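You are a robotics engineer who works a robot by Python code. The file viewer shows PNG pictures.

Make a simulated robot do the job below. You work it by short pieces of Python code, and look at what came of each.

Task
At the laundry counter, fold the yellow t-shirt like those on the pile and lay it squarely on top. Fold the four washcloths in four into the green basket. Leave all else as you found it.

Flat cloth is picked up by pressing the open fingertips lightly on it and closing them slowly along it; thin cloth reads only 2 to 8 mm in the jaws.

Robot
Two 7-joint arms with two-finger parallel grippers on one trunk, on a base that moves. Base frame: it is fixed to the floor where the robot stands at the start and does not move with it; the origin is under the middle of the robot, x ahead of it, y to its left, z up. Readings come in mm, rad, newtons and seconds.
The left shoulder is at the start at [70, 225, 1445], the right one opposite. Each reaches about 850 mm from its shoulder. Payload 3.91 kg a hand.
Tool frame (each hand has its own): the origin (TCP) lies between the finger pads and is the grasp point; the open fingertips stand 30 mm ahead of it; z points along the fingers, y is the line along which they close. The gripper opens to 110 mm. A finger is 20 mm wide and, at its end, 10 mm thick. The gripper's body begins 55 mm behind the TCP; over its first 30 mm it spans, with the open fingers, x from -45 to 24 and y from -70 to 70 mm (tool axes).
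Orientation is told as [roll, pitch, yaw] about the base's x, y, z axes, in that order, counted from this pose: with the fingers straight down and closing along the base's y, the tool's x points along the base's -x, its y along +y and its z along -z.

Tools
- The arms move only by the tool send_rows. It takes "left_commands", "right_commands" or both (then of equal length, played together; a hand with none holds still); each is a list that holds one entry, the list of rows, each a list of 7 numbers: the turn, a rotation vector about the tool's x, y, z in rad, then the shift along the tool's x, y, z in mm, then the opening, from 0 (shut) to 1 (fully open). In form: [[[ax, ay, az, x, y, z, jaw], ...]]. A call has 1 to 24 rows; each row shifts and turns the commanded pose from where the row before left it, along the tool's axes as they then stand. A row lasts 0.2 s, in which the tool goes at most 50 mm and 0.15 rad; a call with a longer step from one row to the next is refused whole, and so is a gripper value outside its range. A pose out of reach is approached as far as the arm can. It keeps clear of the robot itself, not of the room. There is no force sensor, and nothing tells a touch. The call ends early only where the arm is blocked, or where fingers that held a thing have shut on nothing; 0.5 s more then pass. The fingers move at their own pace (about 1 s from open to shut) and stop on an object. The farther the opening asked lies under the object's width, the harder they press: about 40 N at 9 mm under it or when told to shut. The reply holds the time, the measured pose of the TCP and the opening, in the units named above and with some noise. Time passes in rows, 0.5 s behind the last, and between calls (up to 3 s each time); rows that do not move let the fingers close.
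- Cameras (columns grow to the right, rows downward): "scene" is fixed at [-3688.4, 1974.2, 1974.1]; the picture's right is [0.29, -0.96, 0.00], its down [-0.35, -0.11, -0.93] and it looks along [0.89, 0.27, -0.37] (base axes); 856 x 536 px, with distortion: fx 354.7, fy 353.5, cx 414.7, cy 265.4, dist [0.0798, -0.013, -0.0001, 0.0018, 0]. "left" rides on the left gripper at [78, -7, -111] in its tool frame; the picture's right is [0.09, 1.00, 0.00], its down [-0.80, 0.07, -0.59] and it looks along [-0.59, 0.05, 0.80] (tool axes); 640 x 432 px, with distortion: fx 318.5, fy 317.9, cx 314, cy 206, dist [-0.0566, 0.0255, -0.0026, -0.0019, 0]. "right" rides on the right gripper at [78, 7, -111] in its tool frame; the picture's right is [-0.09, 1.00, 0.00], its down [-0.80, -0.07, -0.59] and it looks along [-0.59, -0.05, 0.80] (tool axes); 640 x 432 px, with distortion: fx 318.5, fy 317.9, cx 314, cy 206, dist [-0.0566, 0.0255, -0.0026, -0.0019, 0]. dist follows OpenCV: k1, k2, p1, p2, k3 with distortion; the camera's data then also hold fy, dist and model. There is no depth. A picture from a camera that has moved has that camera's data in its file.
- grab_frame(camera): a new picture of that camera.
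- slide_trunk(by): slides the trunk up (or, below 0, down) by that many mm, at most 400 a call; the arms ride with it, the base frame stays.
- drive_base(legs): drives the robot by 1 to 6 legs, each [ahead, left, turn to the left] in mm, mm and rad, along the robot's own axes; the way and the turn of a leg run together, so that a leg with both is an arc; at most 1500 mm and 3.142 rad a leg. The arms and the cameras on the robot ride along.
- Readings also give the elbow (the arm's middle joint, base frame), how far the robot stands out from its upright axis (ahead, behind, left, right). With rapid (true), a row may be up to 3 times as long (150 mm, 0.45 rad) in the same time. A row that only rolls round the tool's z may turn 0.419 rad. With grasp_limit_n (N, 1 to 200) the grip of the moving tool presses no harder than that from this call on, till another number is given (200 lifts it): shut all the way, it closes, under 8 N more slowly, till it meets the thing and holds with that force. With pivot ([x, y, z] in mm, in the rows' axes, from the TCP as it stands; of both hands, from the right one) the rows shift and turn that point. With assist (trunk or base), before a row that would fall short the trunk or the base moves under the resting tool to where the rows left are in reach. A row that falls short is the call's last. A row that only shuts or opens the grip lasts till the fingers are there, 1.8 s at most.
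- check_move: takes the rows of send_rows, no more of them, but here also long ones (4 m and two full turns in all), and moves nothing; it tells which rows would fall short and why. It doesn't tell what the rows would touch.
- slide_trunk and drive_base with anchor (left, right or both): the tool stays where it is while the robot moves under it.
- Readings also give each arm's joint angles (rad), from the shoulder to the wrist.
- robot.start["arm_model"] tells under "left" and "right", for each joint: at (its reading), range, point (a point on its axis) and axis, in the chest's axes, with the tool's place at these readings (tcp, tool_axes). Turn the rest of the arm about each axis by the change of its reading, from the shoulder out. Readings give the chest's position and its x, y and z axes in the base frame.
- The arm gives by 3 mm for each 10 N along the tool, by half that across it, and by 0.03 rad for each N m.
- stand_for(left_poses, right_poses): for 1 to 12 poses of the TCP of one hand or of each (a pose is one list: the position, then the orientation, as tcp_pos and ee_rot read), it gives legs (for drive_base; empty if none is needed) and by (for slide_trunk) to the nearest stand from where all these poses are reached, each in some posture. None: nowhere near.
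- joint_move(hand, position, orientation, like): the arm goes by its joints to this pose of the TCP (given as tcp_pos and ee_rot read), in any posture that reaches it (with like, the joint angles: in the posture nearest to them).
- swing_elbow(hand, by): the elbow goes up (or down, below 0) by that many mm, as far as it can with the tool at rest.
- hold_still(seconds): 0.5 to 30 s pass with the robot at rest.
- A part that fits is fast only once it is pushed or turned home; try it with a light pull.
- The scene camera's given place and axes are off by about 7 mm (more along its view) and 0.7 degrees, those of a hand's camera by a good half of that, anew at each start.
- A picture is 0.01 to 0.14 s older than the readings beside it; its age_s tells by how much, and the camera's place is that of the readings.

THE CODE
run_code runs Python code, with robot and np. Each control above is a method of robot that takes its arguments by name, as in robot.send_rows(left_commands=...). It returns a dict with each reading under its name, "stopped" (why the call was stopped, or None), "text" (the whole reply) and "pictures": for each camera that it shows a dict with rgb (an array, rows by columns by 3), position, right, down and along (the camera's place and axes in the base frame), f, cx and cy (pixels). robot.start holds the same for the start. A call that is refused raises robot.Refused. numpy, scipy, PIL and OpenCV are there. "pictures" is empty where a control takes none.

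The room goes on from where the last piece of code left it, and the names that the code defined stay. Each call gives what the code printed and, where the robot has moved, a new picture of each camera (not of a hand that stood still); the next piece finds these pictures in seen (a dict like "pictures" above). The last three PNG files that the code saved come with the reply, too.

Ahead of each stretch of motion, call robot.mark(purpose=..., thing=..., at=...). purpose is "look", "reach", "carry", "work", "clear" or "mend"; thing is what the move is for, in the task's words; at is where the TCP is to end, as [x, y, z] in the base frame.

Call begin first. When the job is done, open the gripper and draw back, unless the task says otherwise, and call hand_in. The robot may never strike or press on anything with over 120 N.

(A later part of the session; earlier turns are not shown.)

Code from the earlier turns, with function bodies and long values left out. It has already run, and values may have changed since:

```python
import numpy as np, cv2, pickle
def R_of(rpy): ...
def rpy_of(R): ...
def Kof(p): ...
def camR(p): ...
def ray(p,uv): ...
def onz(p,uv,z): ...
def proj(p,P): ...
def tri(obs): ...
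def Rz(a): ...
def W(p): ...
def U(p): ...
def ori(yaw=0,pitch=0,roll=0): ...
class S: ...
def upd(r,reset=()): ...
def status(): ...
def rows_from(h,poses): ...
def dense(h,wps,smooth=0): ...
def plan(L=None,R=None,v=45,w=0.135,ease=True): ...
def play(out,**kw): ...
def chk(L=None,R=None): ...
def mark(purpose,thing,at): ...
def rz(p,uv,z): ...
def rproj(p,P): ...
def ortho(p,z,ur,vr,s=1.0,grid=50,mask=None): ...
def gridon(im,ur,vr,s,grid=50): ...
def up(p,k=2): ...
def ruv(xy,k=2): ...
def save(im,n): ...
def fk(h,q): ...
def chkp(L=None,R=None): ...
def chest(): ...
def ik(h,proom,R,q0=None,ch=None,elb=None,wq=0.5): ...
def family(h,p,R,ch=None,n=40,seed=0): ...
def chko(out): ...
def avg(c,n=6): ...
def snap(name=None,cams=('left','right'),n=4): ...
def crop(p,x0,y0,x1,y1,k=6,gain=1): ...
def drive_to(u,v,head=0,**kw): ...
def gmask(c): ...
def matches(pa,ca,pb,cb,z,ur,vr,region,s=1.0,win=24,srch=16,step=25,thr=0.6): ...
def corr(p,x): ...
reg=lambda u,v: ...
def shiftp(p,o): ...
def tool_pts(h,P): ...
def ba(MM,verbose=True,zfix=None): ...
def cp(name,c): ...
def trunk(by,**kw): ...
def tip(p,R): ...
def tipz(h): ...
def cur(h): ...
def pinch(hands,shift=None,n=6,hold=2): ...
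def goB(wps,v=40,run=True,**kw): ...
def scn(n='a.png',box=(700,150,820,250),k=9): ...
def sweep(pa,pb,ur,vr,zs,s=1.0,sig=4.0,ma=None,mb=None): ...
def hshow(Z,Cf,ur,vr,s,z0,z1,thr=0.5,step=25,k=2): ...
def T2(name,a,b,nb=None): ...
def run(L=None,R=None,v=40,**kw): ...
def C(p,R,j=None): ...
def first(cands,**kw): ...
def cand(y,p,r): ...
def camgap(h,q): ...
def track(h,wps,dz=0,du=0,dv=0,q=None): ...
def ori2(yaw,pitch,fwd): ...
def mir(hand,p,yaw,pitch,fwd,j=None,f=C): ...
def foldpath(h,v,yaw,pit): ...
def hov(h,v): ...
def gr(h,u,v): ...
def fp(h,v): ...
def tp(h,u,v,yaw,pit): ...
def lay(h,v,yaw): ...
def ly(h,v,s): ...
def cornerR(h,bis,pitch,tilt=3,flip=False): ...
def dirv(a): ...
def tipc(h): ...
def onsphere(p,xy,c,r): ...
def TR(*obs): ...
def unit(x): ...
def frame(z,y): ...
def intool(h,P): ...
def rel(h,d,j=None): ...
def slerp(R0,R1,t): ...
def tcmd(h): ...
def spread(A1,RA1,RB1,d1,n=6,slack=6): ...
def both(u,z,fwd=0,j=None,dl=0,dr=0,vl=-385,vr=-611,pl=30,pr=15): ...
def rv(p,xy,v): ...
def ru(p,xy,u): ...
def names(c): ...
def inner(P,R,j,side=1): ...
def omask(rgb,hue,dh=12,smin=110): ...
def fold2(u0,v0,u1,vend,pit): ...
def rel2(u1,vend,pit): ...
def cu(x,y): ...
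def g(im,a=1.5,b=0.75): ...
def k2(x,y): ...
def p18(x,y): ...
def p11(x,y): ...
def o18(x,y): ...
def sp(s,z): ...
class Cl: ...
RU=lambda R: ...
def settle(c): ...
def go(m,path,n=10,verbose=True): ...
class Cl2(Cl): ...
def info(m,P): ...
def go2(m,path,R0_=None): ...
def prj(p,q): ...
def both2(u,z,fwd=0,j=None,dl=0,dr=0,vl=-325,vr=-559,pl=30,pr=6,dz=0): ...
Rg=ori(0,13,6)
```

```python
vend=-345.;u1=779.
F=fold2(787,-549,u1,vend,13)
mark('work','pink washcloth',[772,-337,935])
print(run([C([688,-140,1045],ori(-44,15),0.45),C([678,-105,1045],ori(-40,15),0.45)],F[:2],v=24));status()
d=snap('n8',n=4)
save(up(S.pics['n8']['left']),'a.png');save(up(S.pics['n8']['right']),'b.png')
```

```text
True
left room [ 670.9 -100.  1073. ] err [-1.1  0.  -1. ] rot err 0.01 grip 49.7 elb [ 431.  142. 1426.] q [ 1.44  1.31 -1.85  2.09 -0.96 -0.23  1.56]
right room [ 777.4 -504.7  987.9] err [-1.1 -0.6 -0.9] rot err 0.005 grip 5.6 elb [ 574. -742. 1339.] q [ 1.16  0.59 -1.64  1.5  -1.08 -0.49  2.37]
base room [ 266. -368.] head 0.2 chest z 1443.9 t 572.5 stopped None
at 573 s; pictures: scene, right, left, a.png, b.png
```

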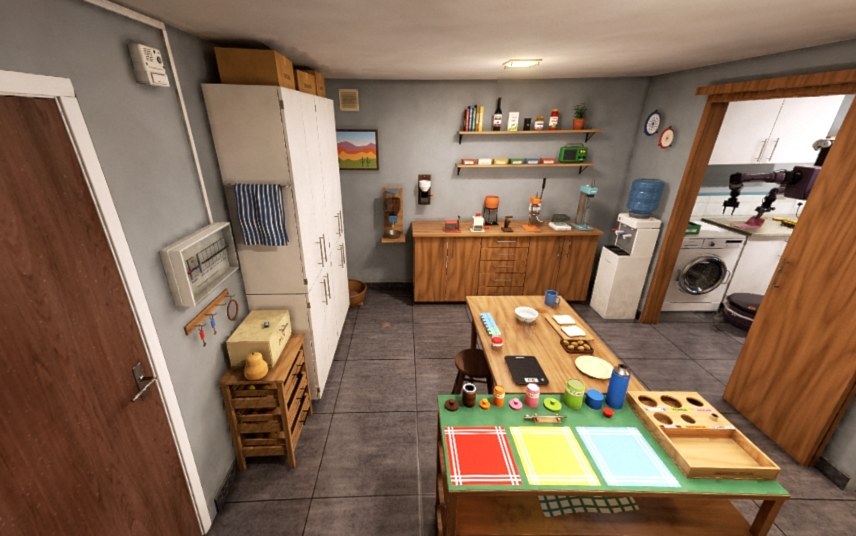

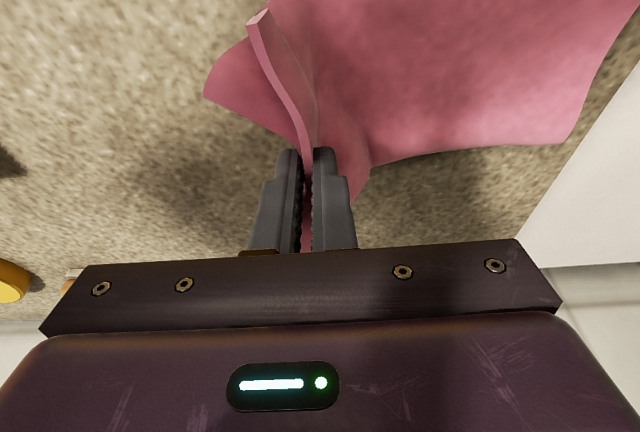

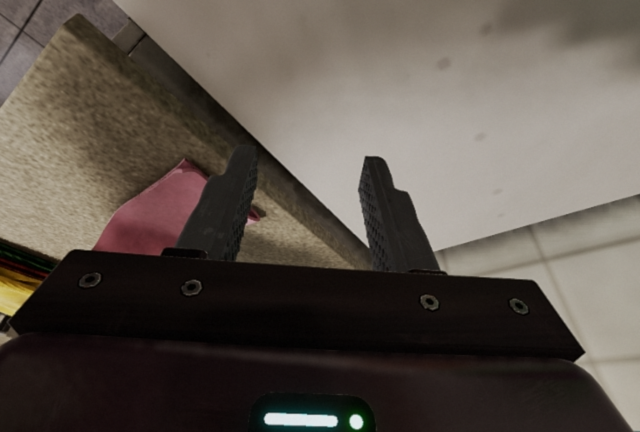

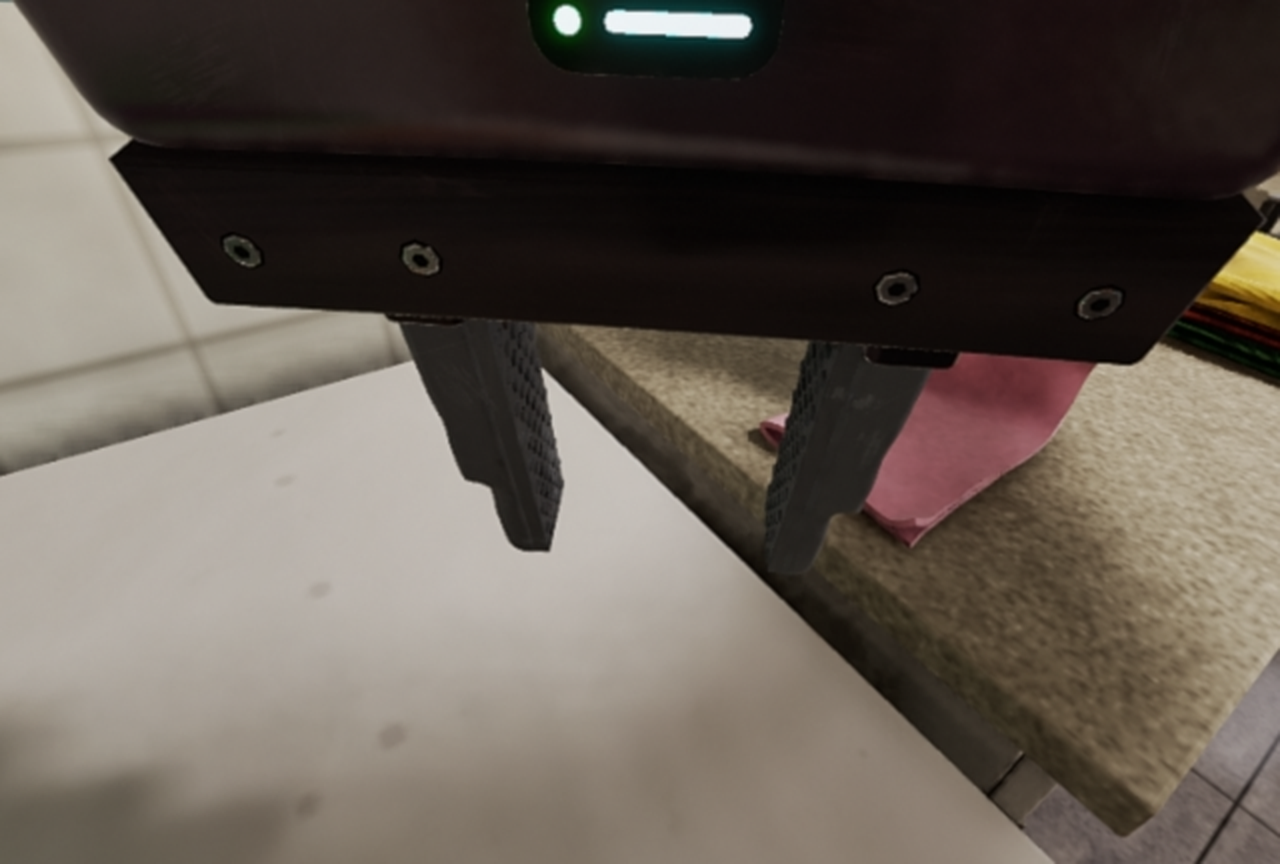

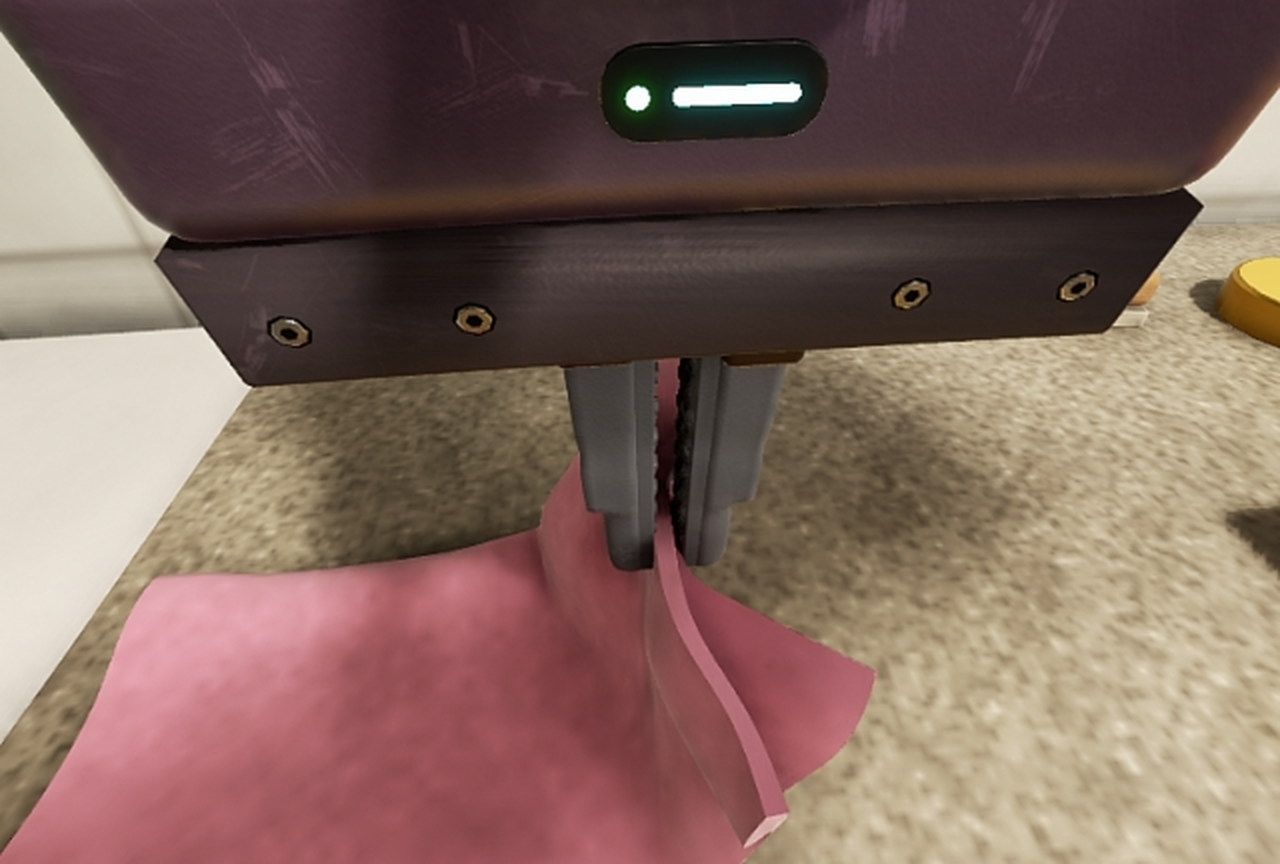

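```python
pr=cp('n8','right');T=tipc('right');print(T)
for xy in [(875,672),(690,572),(787,785),(765,830)]:
    print(xy,[(rz(pr,ruv(xy),z)[0].round(),round(np.linalg.norm(rz(pr,ruv(xy),z)[0]-T))) for z in (884,900,920,940,960)])
d=snap('n9',('right',),n=8)
save(g(crop(S.pics['n9']['right'],520,340,920,864,5),1.4,0.75),'b.png');scn('c.png',(730,195,800,240),16)
```

```text
[ 784.19163355 -504.83383888  958.66998703]
(875, 672) [(array([ 782., -575.,  884.]), 102), (array([ 774., -568.,  900.]), 87), (array([ 762., -560.,  920.]), 71), (array([ 751., -552.,  940.]), 60), (array([ 740., -543.,  960.]), 58)]
(690, 572) [(array([ 831., -519.,  884.]), 89), (array([ 818., -517.,  900.]), 69), (array([ 802., -515.,  920.]), 44), (array([ 786., -512.,  940.]), 20), (array([ 770., -509.,  960.]), 15)]
(787, 785) [(array([ 750., -537.,  884.]), 88), (array([ 743., -533.,  900.]), 77), (array([ 736., -529.,  920.]), 66), (array([ 728., -525.,  940.]), 62), (array([ 720., -520.,  960.]), 66)]
(765, 830) [(array([ 738., -528.,  884.]), 91), (array([ 733., -525.,  900.]), 80), (array([ 727., -522.,  920.]), 71), (array([ 720., -518.,  940.]), 68), (array([ 713., -515.,  960.]), 71)]
at 573 s; pictures: b.png, c.png
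```

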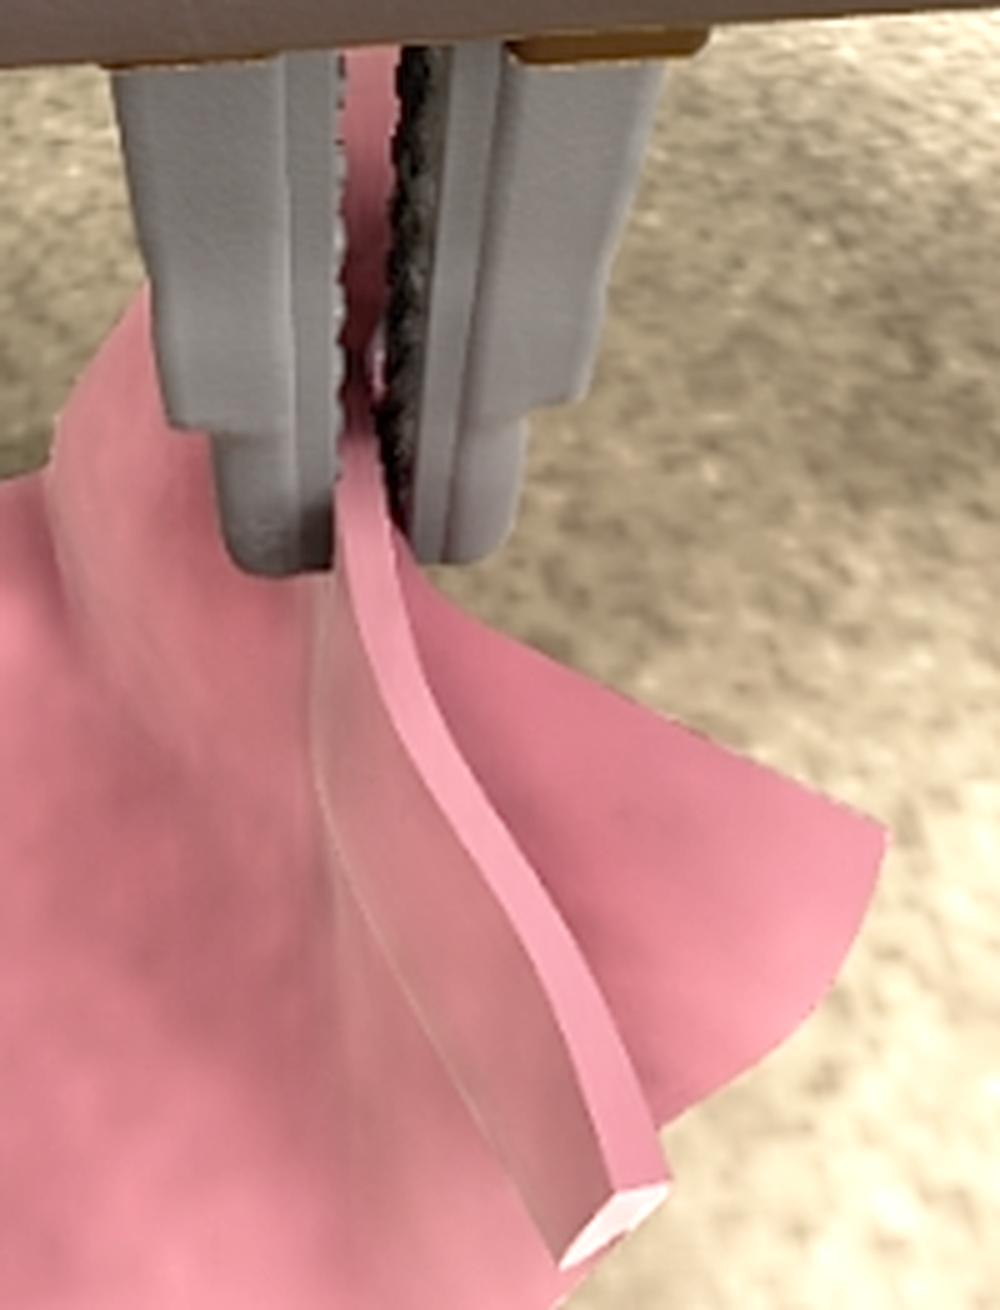

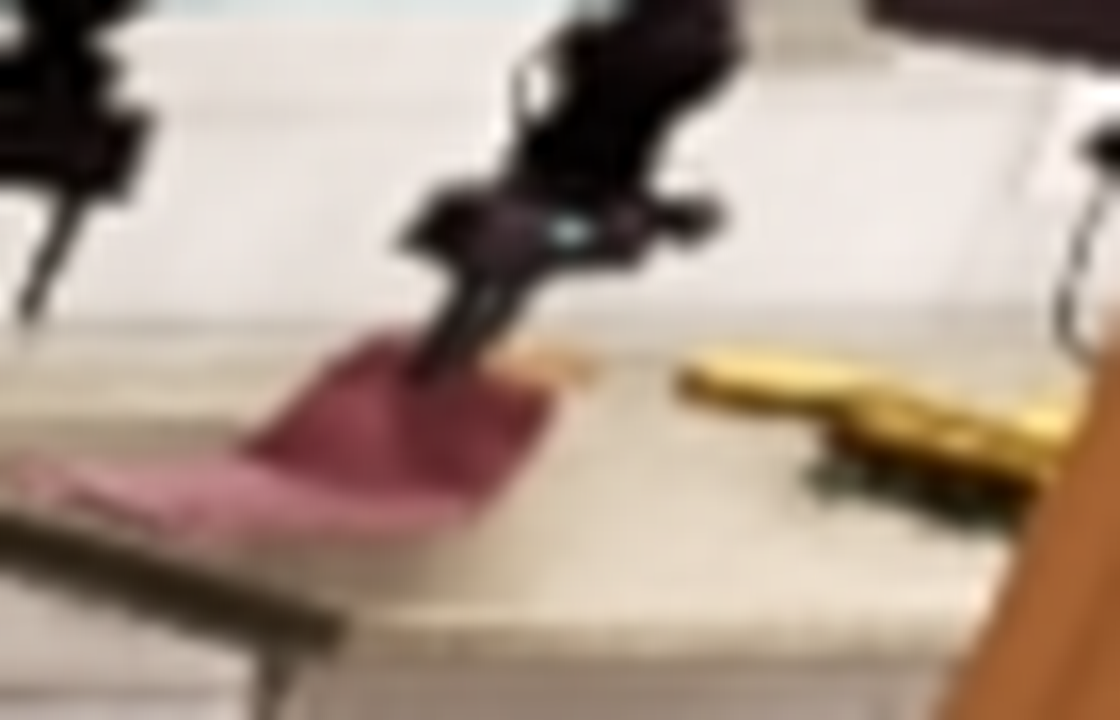

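```python
print(run([C([670,-75,1045],ori(-40,15),0.45)],F[2:],v=22));status()
d=snap('n10',n=4)
save(up(S.pics['n10']['left']),'a.png');save(up(S.pics['n10']['right']),'b.png')
o=[ortho(cp('n10',c),893,(660,900),(-520,-260),3,50) for c in ('left','right')]
save(np.hstack(o),'c.png')
```

```text
True
left room [ 662.8  -70.5 1073. ] err [-1.3 -0.5 -1. ] rot err 0.009 grip 49.7 elb [ 404.  150. 1429.] q [ 1.43  1.4  -1.84  2.09 -0.95 -0.2   1.47]
right room [ 775.3 -447.7 1002.2] err [-1.1 -1.3 -0.5] rot err 0.006 grip 5.5 elb [ 600. -682. 1333.] q [ 1.18  0.37 -1.62  1.4  -1.26 -0.57  2.56]
base room [ 266. -368.] head 0.2 chest z 1443.9 t 573.7 stopped None
at 574 s; pictures: scene, right, left, a.png, b.png, c.png
```

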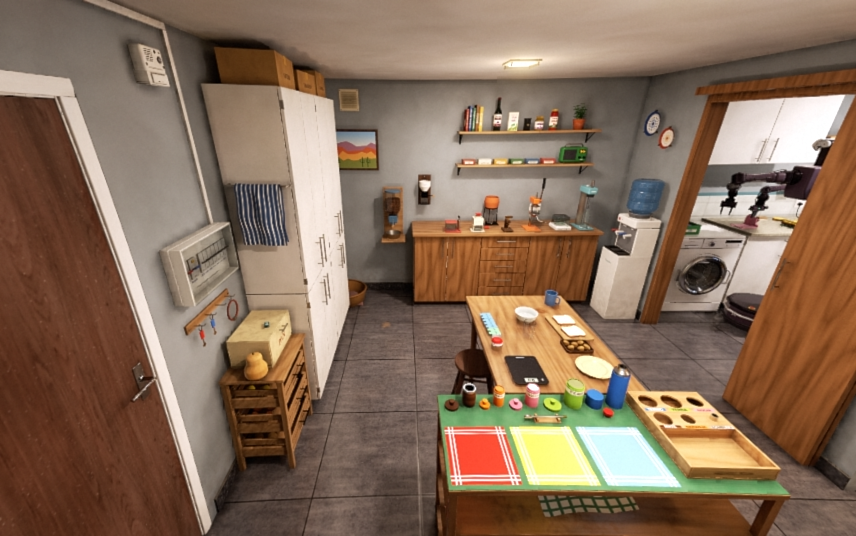

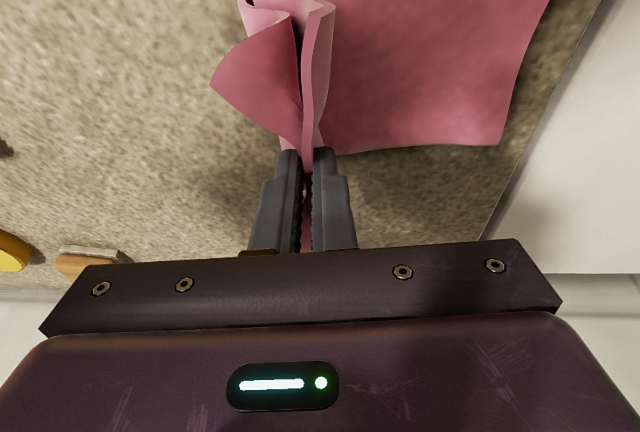

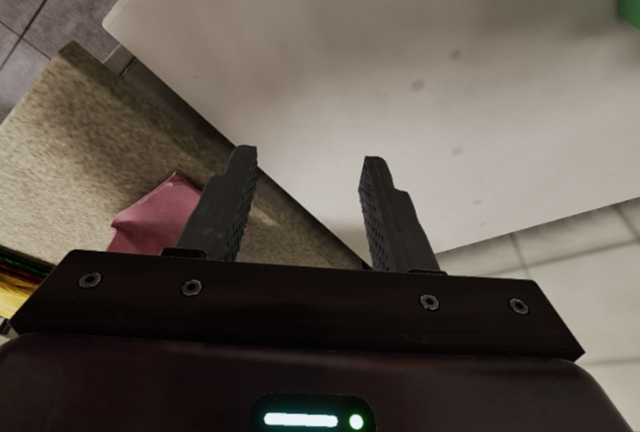

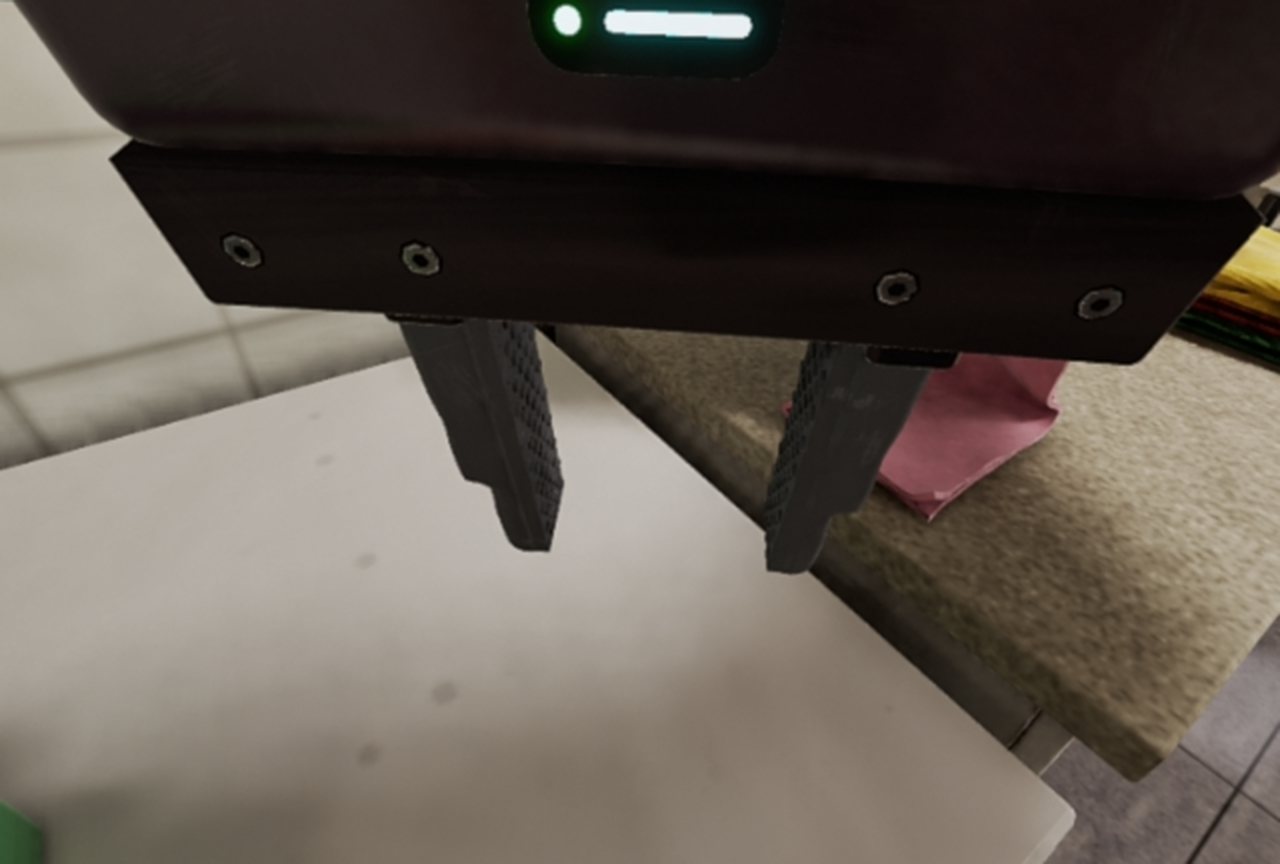

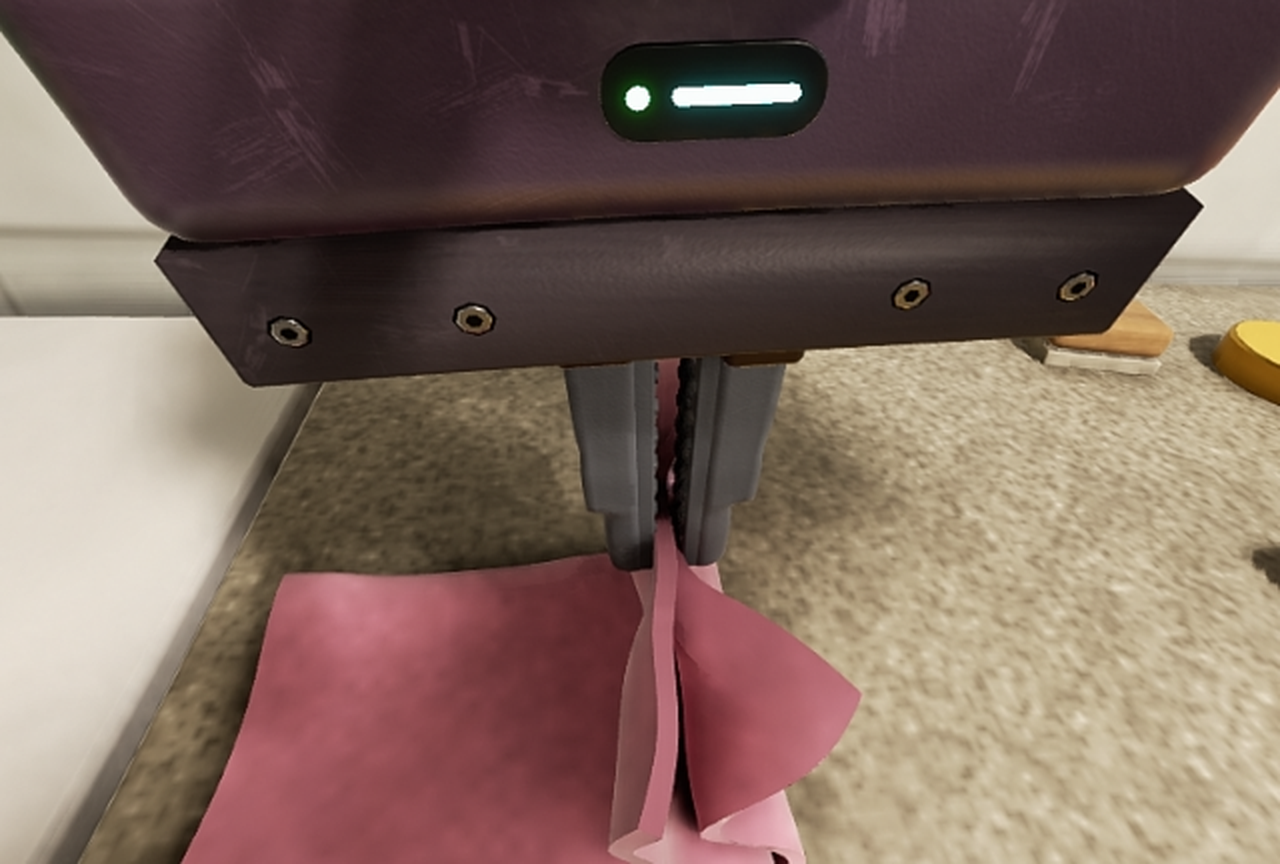

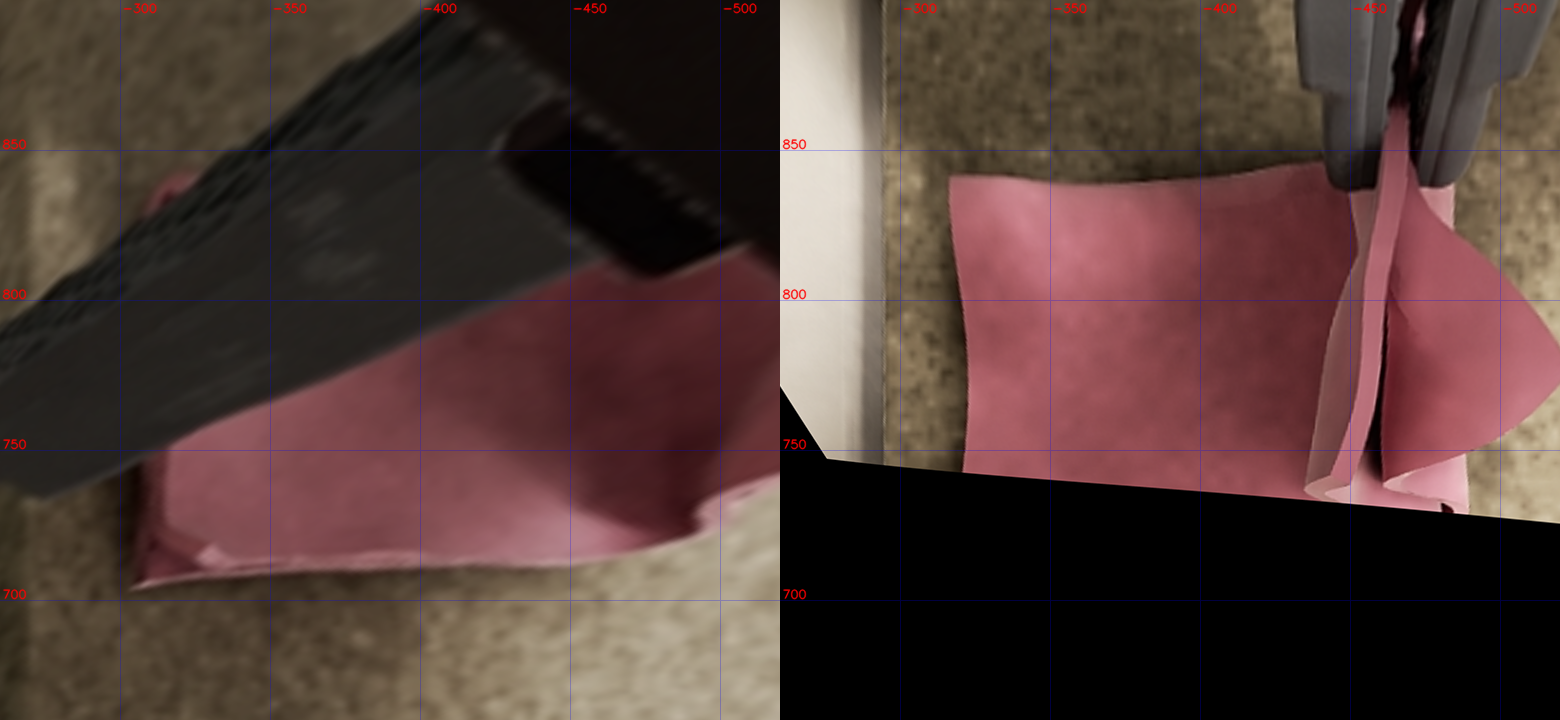

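```python
print(run(None,F[3:],v=22));status()
d=snap('n11',n=4)
save(up(S.pics['n11']['left']),'a.png');save(up(S.pics['n11']['right']),'b.png')
o=[ortho(cp('n11',c),893,(660,900),(-520,-260),3,50) for c in ('left','right')]
save(np.hstack(o),'c.png')
```

```text
True
left room [ 662.8  -70.4 1072.8] err [-1.3 -0.4 -1.2] rot err 0.009 grip 49.7 elb [ 405.  150. 1429.] q [ 1.43  1.4  -1.84  2.09 -0.95 -0.2   1.47]
right room [ 772.2 -337.8  934.1] err [-0.3 -1.1 -1.6] rot err 0.004 grip 5.5 elb [ 584. -499. 1304.] q [ 1.07 -0.25 -1.74  0.63 -1.23 -0.61  2.5 ]
base room [ 266. -368.] head 0.2 chest z 1444.6 t 576.1 stopped None
at 576 s; pictures: scene, right, a.png, b.png, c.png
```

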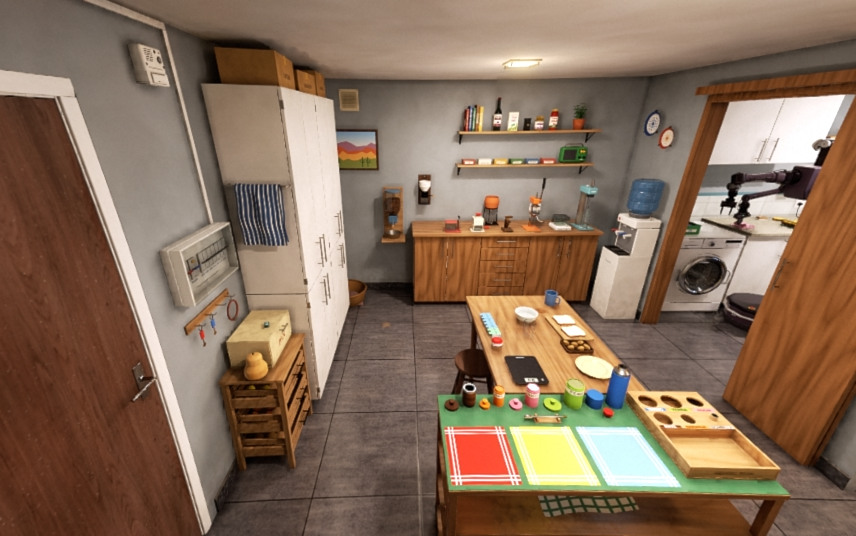

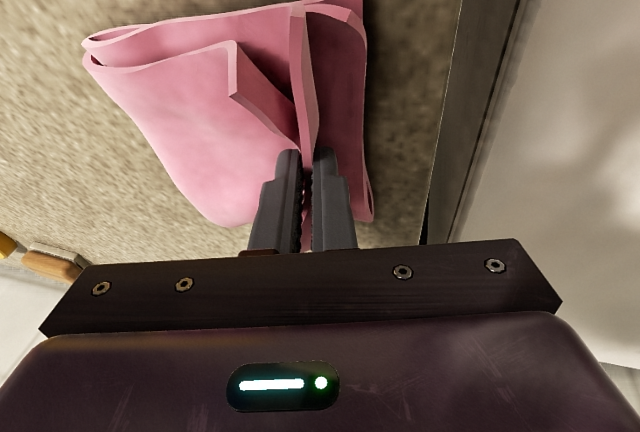

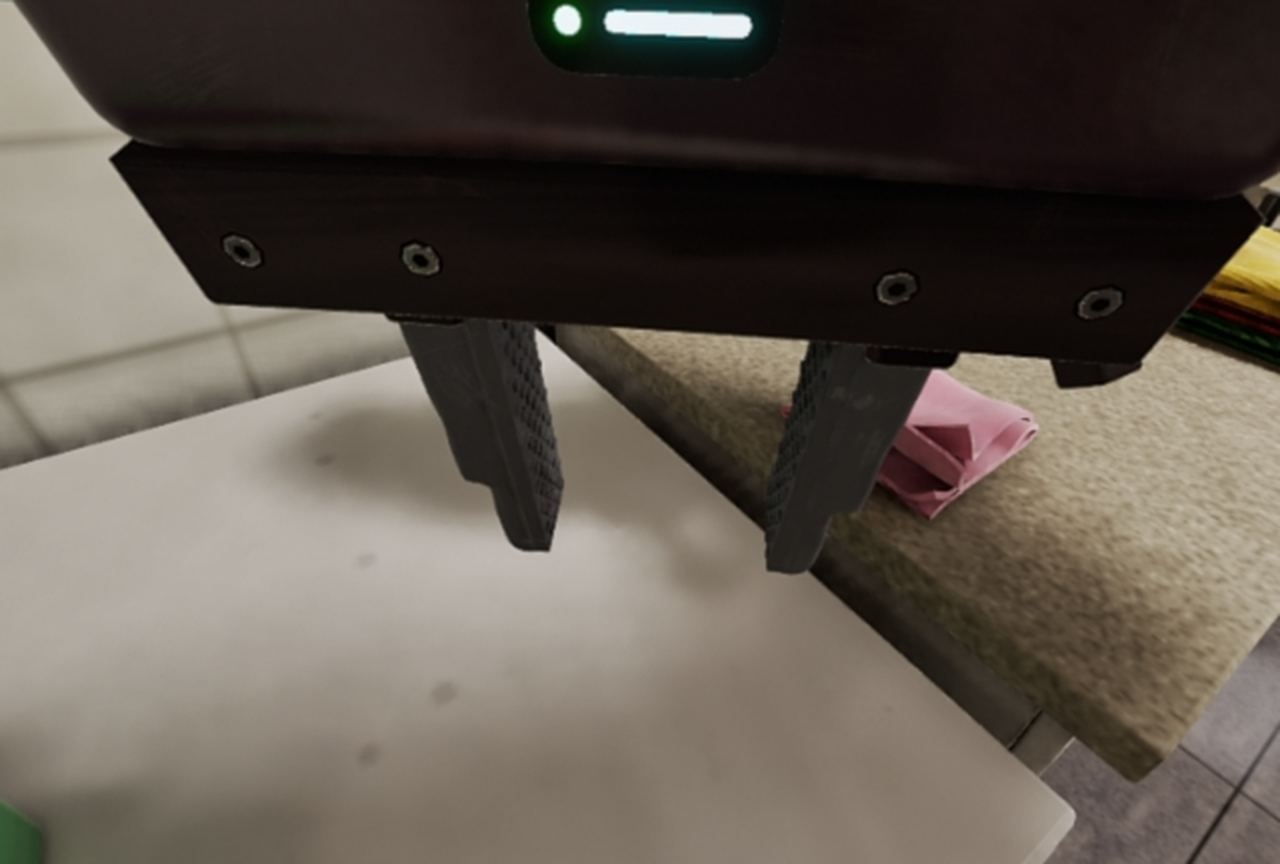

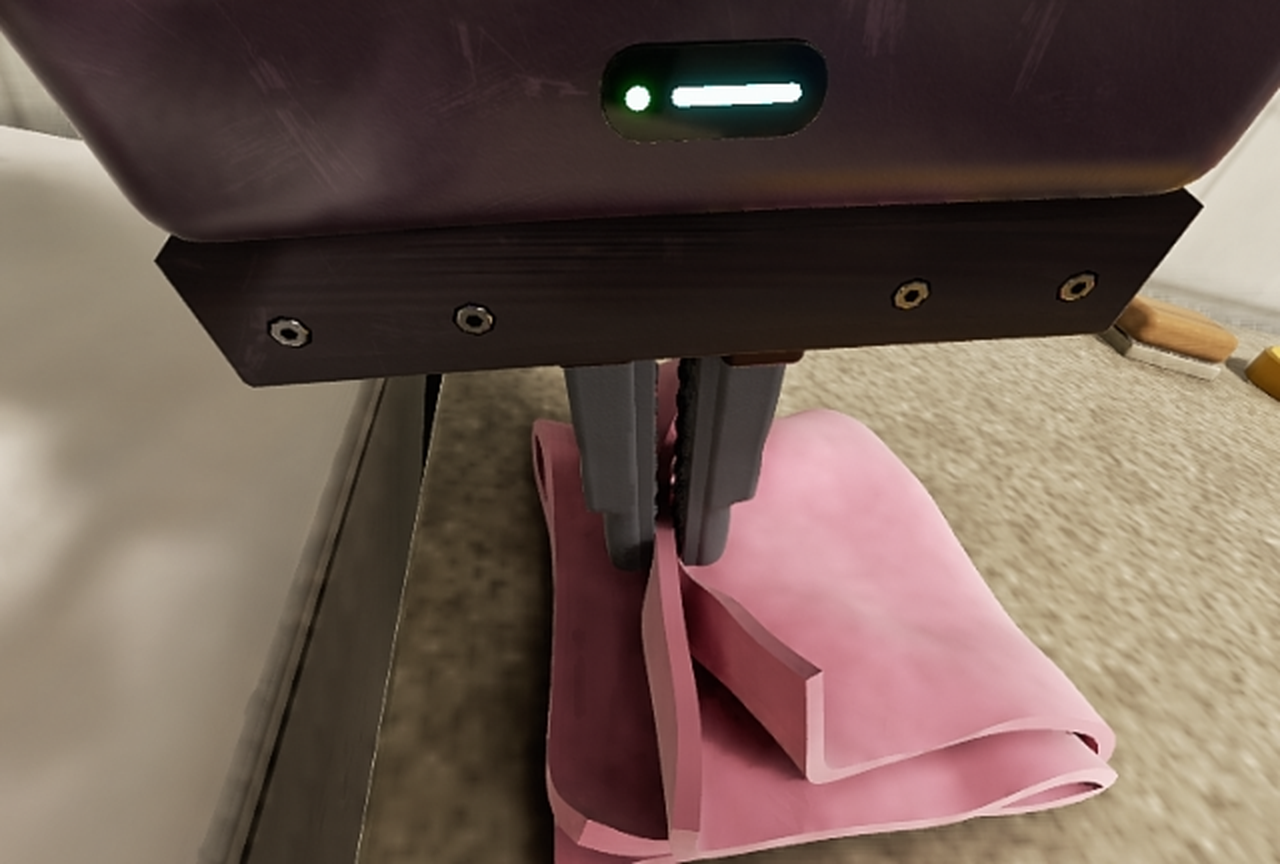

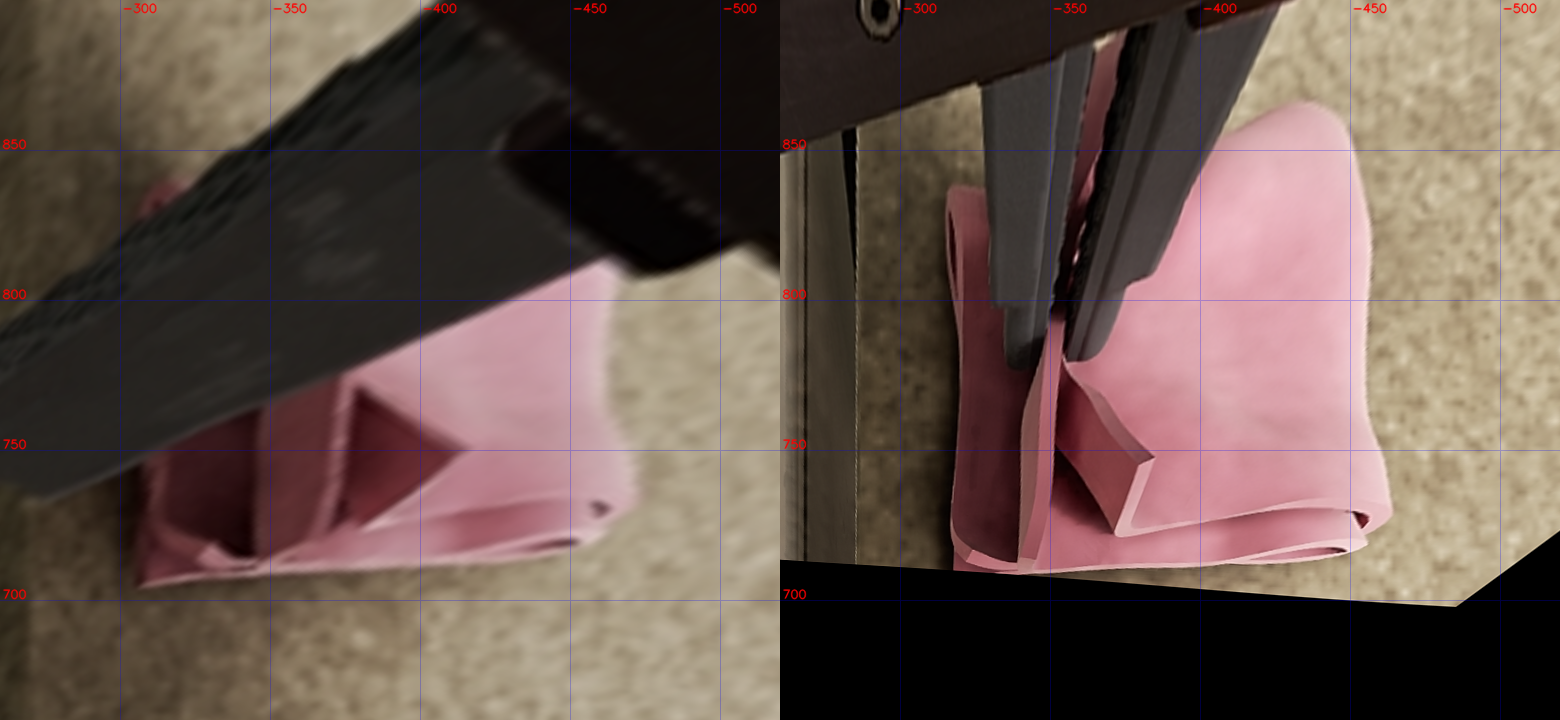

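```python
mark('clear','pink washcloth',[772,-326,935])
dz=10*np.sin(np.radians(13))
Lr=[C([u1,vend+3,906+dz],ori(0,13,-15),0.14),C([u1,vend+5,906+dz],ori(0,13,-14),0.25),C([u1,vend+10,906+dz],ori(0,13,-12),0.36),C([u1,vend+11,906+dz],ori(0,13,-12),0.36)]
play({'right':[(W(p),R,j) for p,R,j in Lr]});status()
d=snap('n12',n=4)
save(g(crop(S.pics['n12']['left'],760,320,1100,560,6),1.2,0.9),'a.png');save(up(S.pics['n12']['right']),'b.png')
o=[ortho(cp('n12',c),893,(660,900),(-520,-260),3,50) for c in ('left','right')]
save(np.hstack(o),'c.png')
```

```text
left room [ 662.8  -70.1 1072.7] err [-1.3 -0.1 -1.3] rot err 0.01 grip 49.7 elb [ 405.  150. 1429.] q [ 1.43  1.4  -1.84  2.09 -0.95 -0.2   1.47]
right room [ 772.4 -329.5  935.9] err [ 0.  -1.8 -0.9] rot err 0.008 grip 39.5 elb [ 590. -514. 1304.] q [ 1.08 -0.2  -1.72  0.72 -1.2  -0.59  2.5 ]
base room [ 266. -368.] head 0.2 chest z 1444.6 t 577.9 stopped None
at 578 s; pictures: scene, right, a.png, b.png, c.png
```

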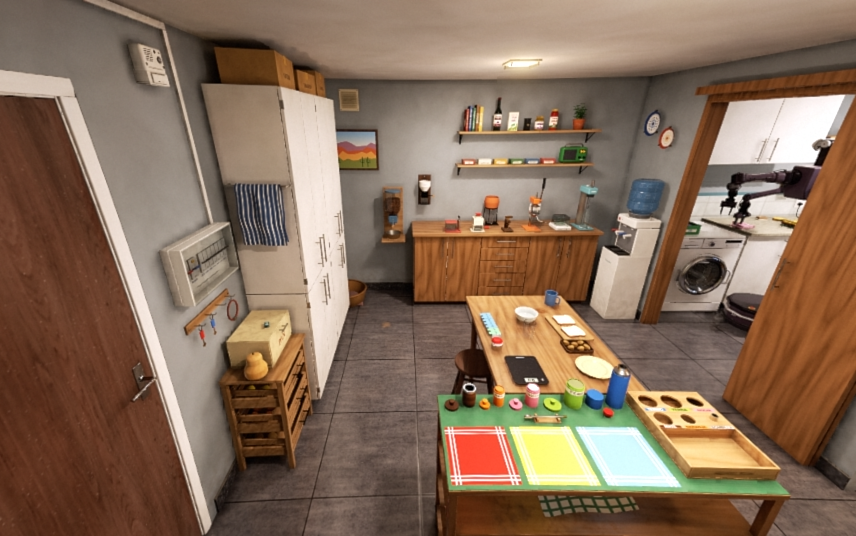

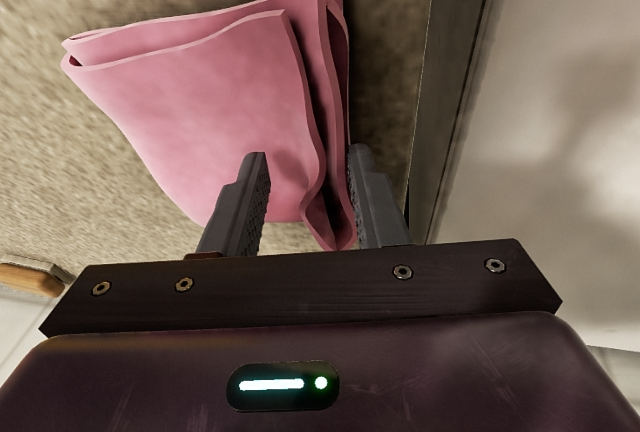

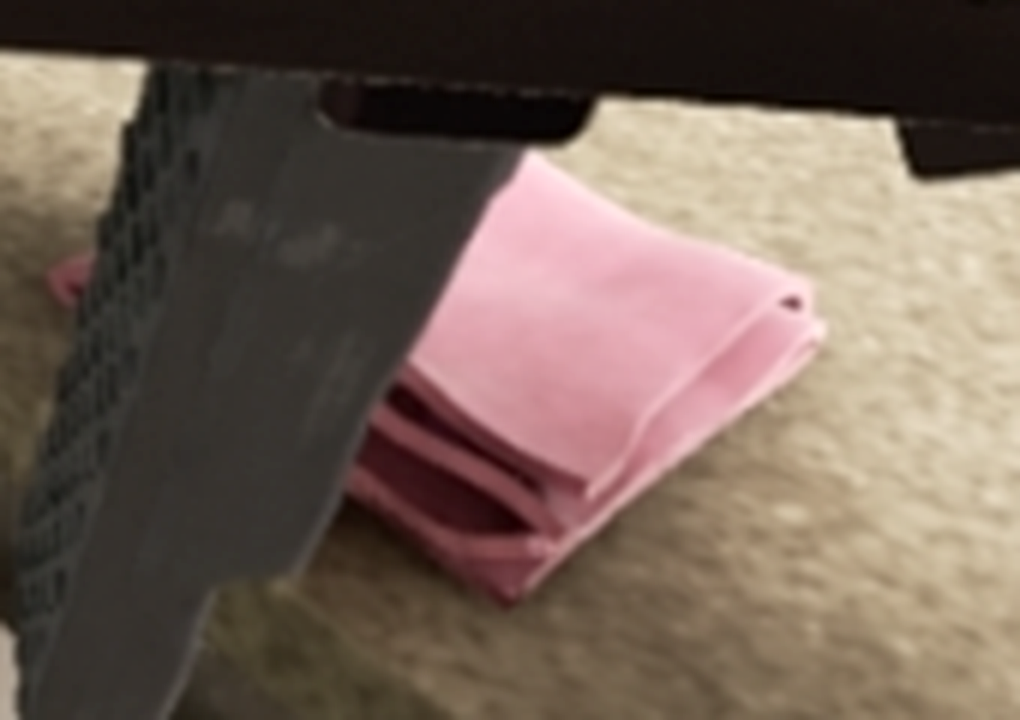

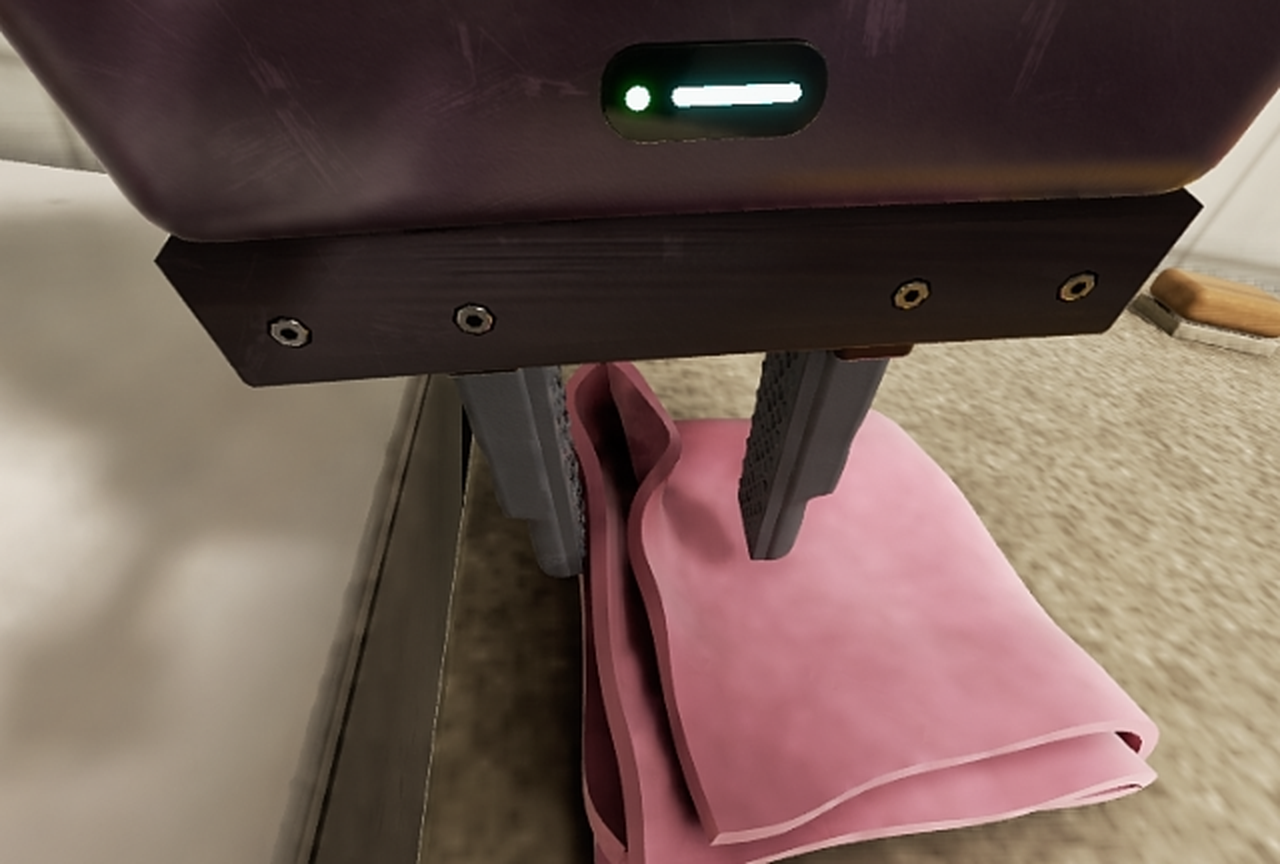

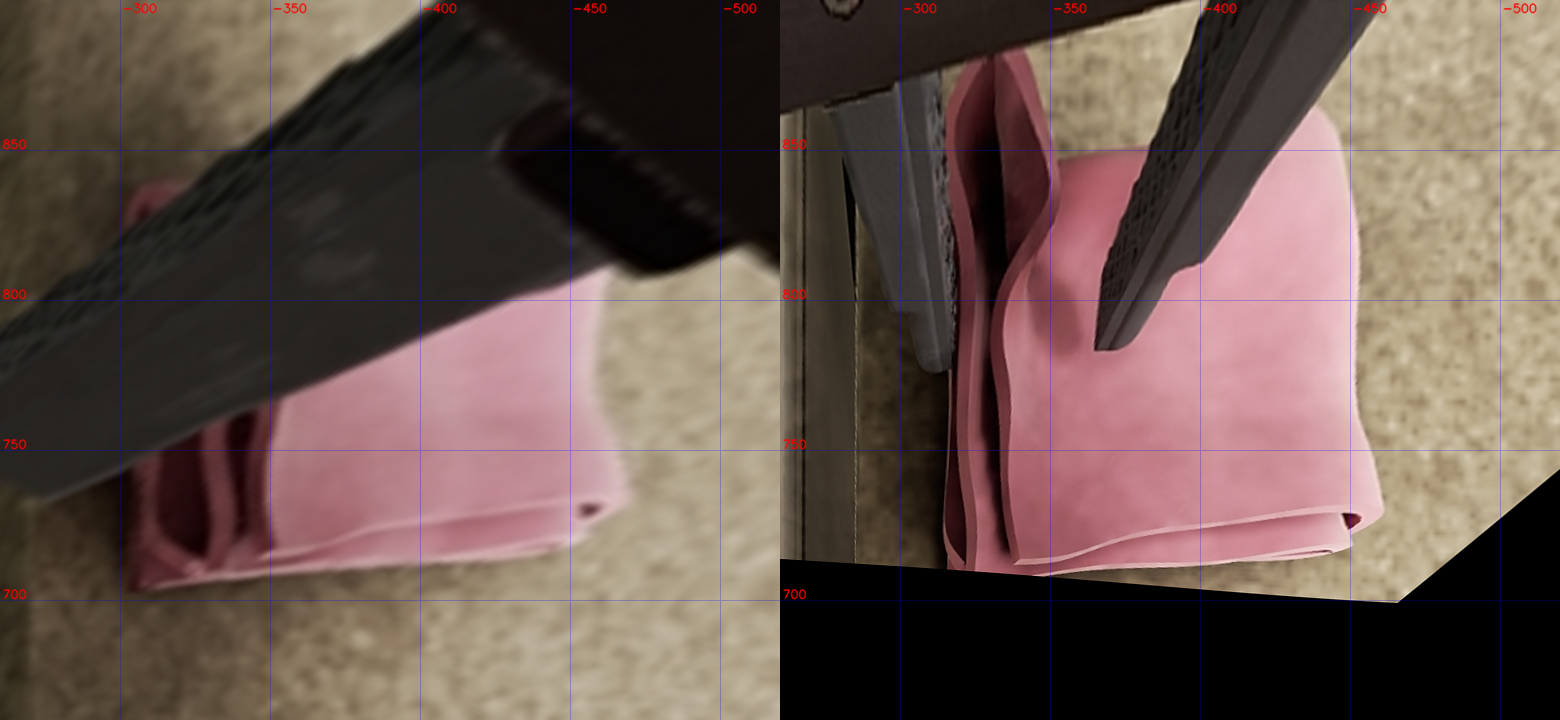

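```python
mark('work','pink washcloth',[785,-292,948])
Rr=[C([u1+10,vend+24,905+dz],ori(0,13,-8),0.36),C([u1+16,vend+42,903+dz],ori(0,13,-5),0.36),C([u1+16,vend+56,906+dz],ori(0,13,-3),0.36),C([u1+12,vend+58,925],ori(0,13,0),0.36)]
print(run(None,Rr,v=14));status()
d=snap('n13',n=4)
save(g(crop(S.pics['n13']['left'],760,320,1100,560,6),1.2,0.9),'a.png');save(up(S.pics['n13']['right']),'b.png')
o=[ortho(cp('n13',c),895,(660,900),(-520,-260),3,50) for c in ('left','right')]
save(np.hstack(o),'c.png')
```

```text
True
left room [ 662.8  -70.2 1072.8] err [-1.2 -0.2 -1.2] rot err 0.01 grip 49.7 elb [ 404.  151. 1429.] q [ 1.43  1.4  -1.84  2.09 -0.95 -0.2   1.47]
right room [ 783.9 -288.4  952.9] err [-0.3 -1.4 -1.3] rot err 0.007 grip 39.5 elb [ 598. -533. 1311.] q [ 1.11 -0.13 -1.69  0.83 -1.07 -0.48  2.46]
base room [ 266. -368.] head 0.2 chest z 1443.7 t 579.8 stopped None
at 580 s; pictures: scene, right, a.png, b.png, c.png
```

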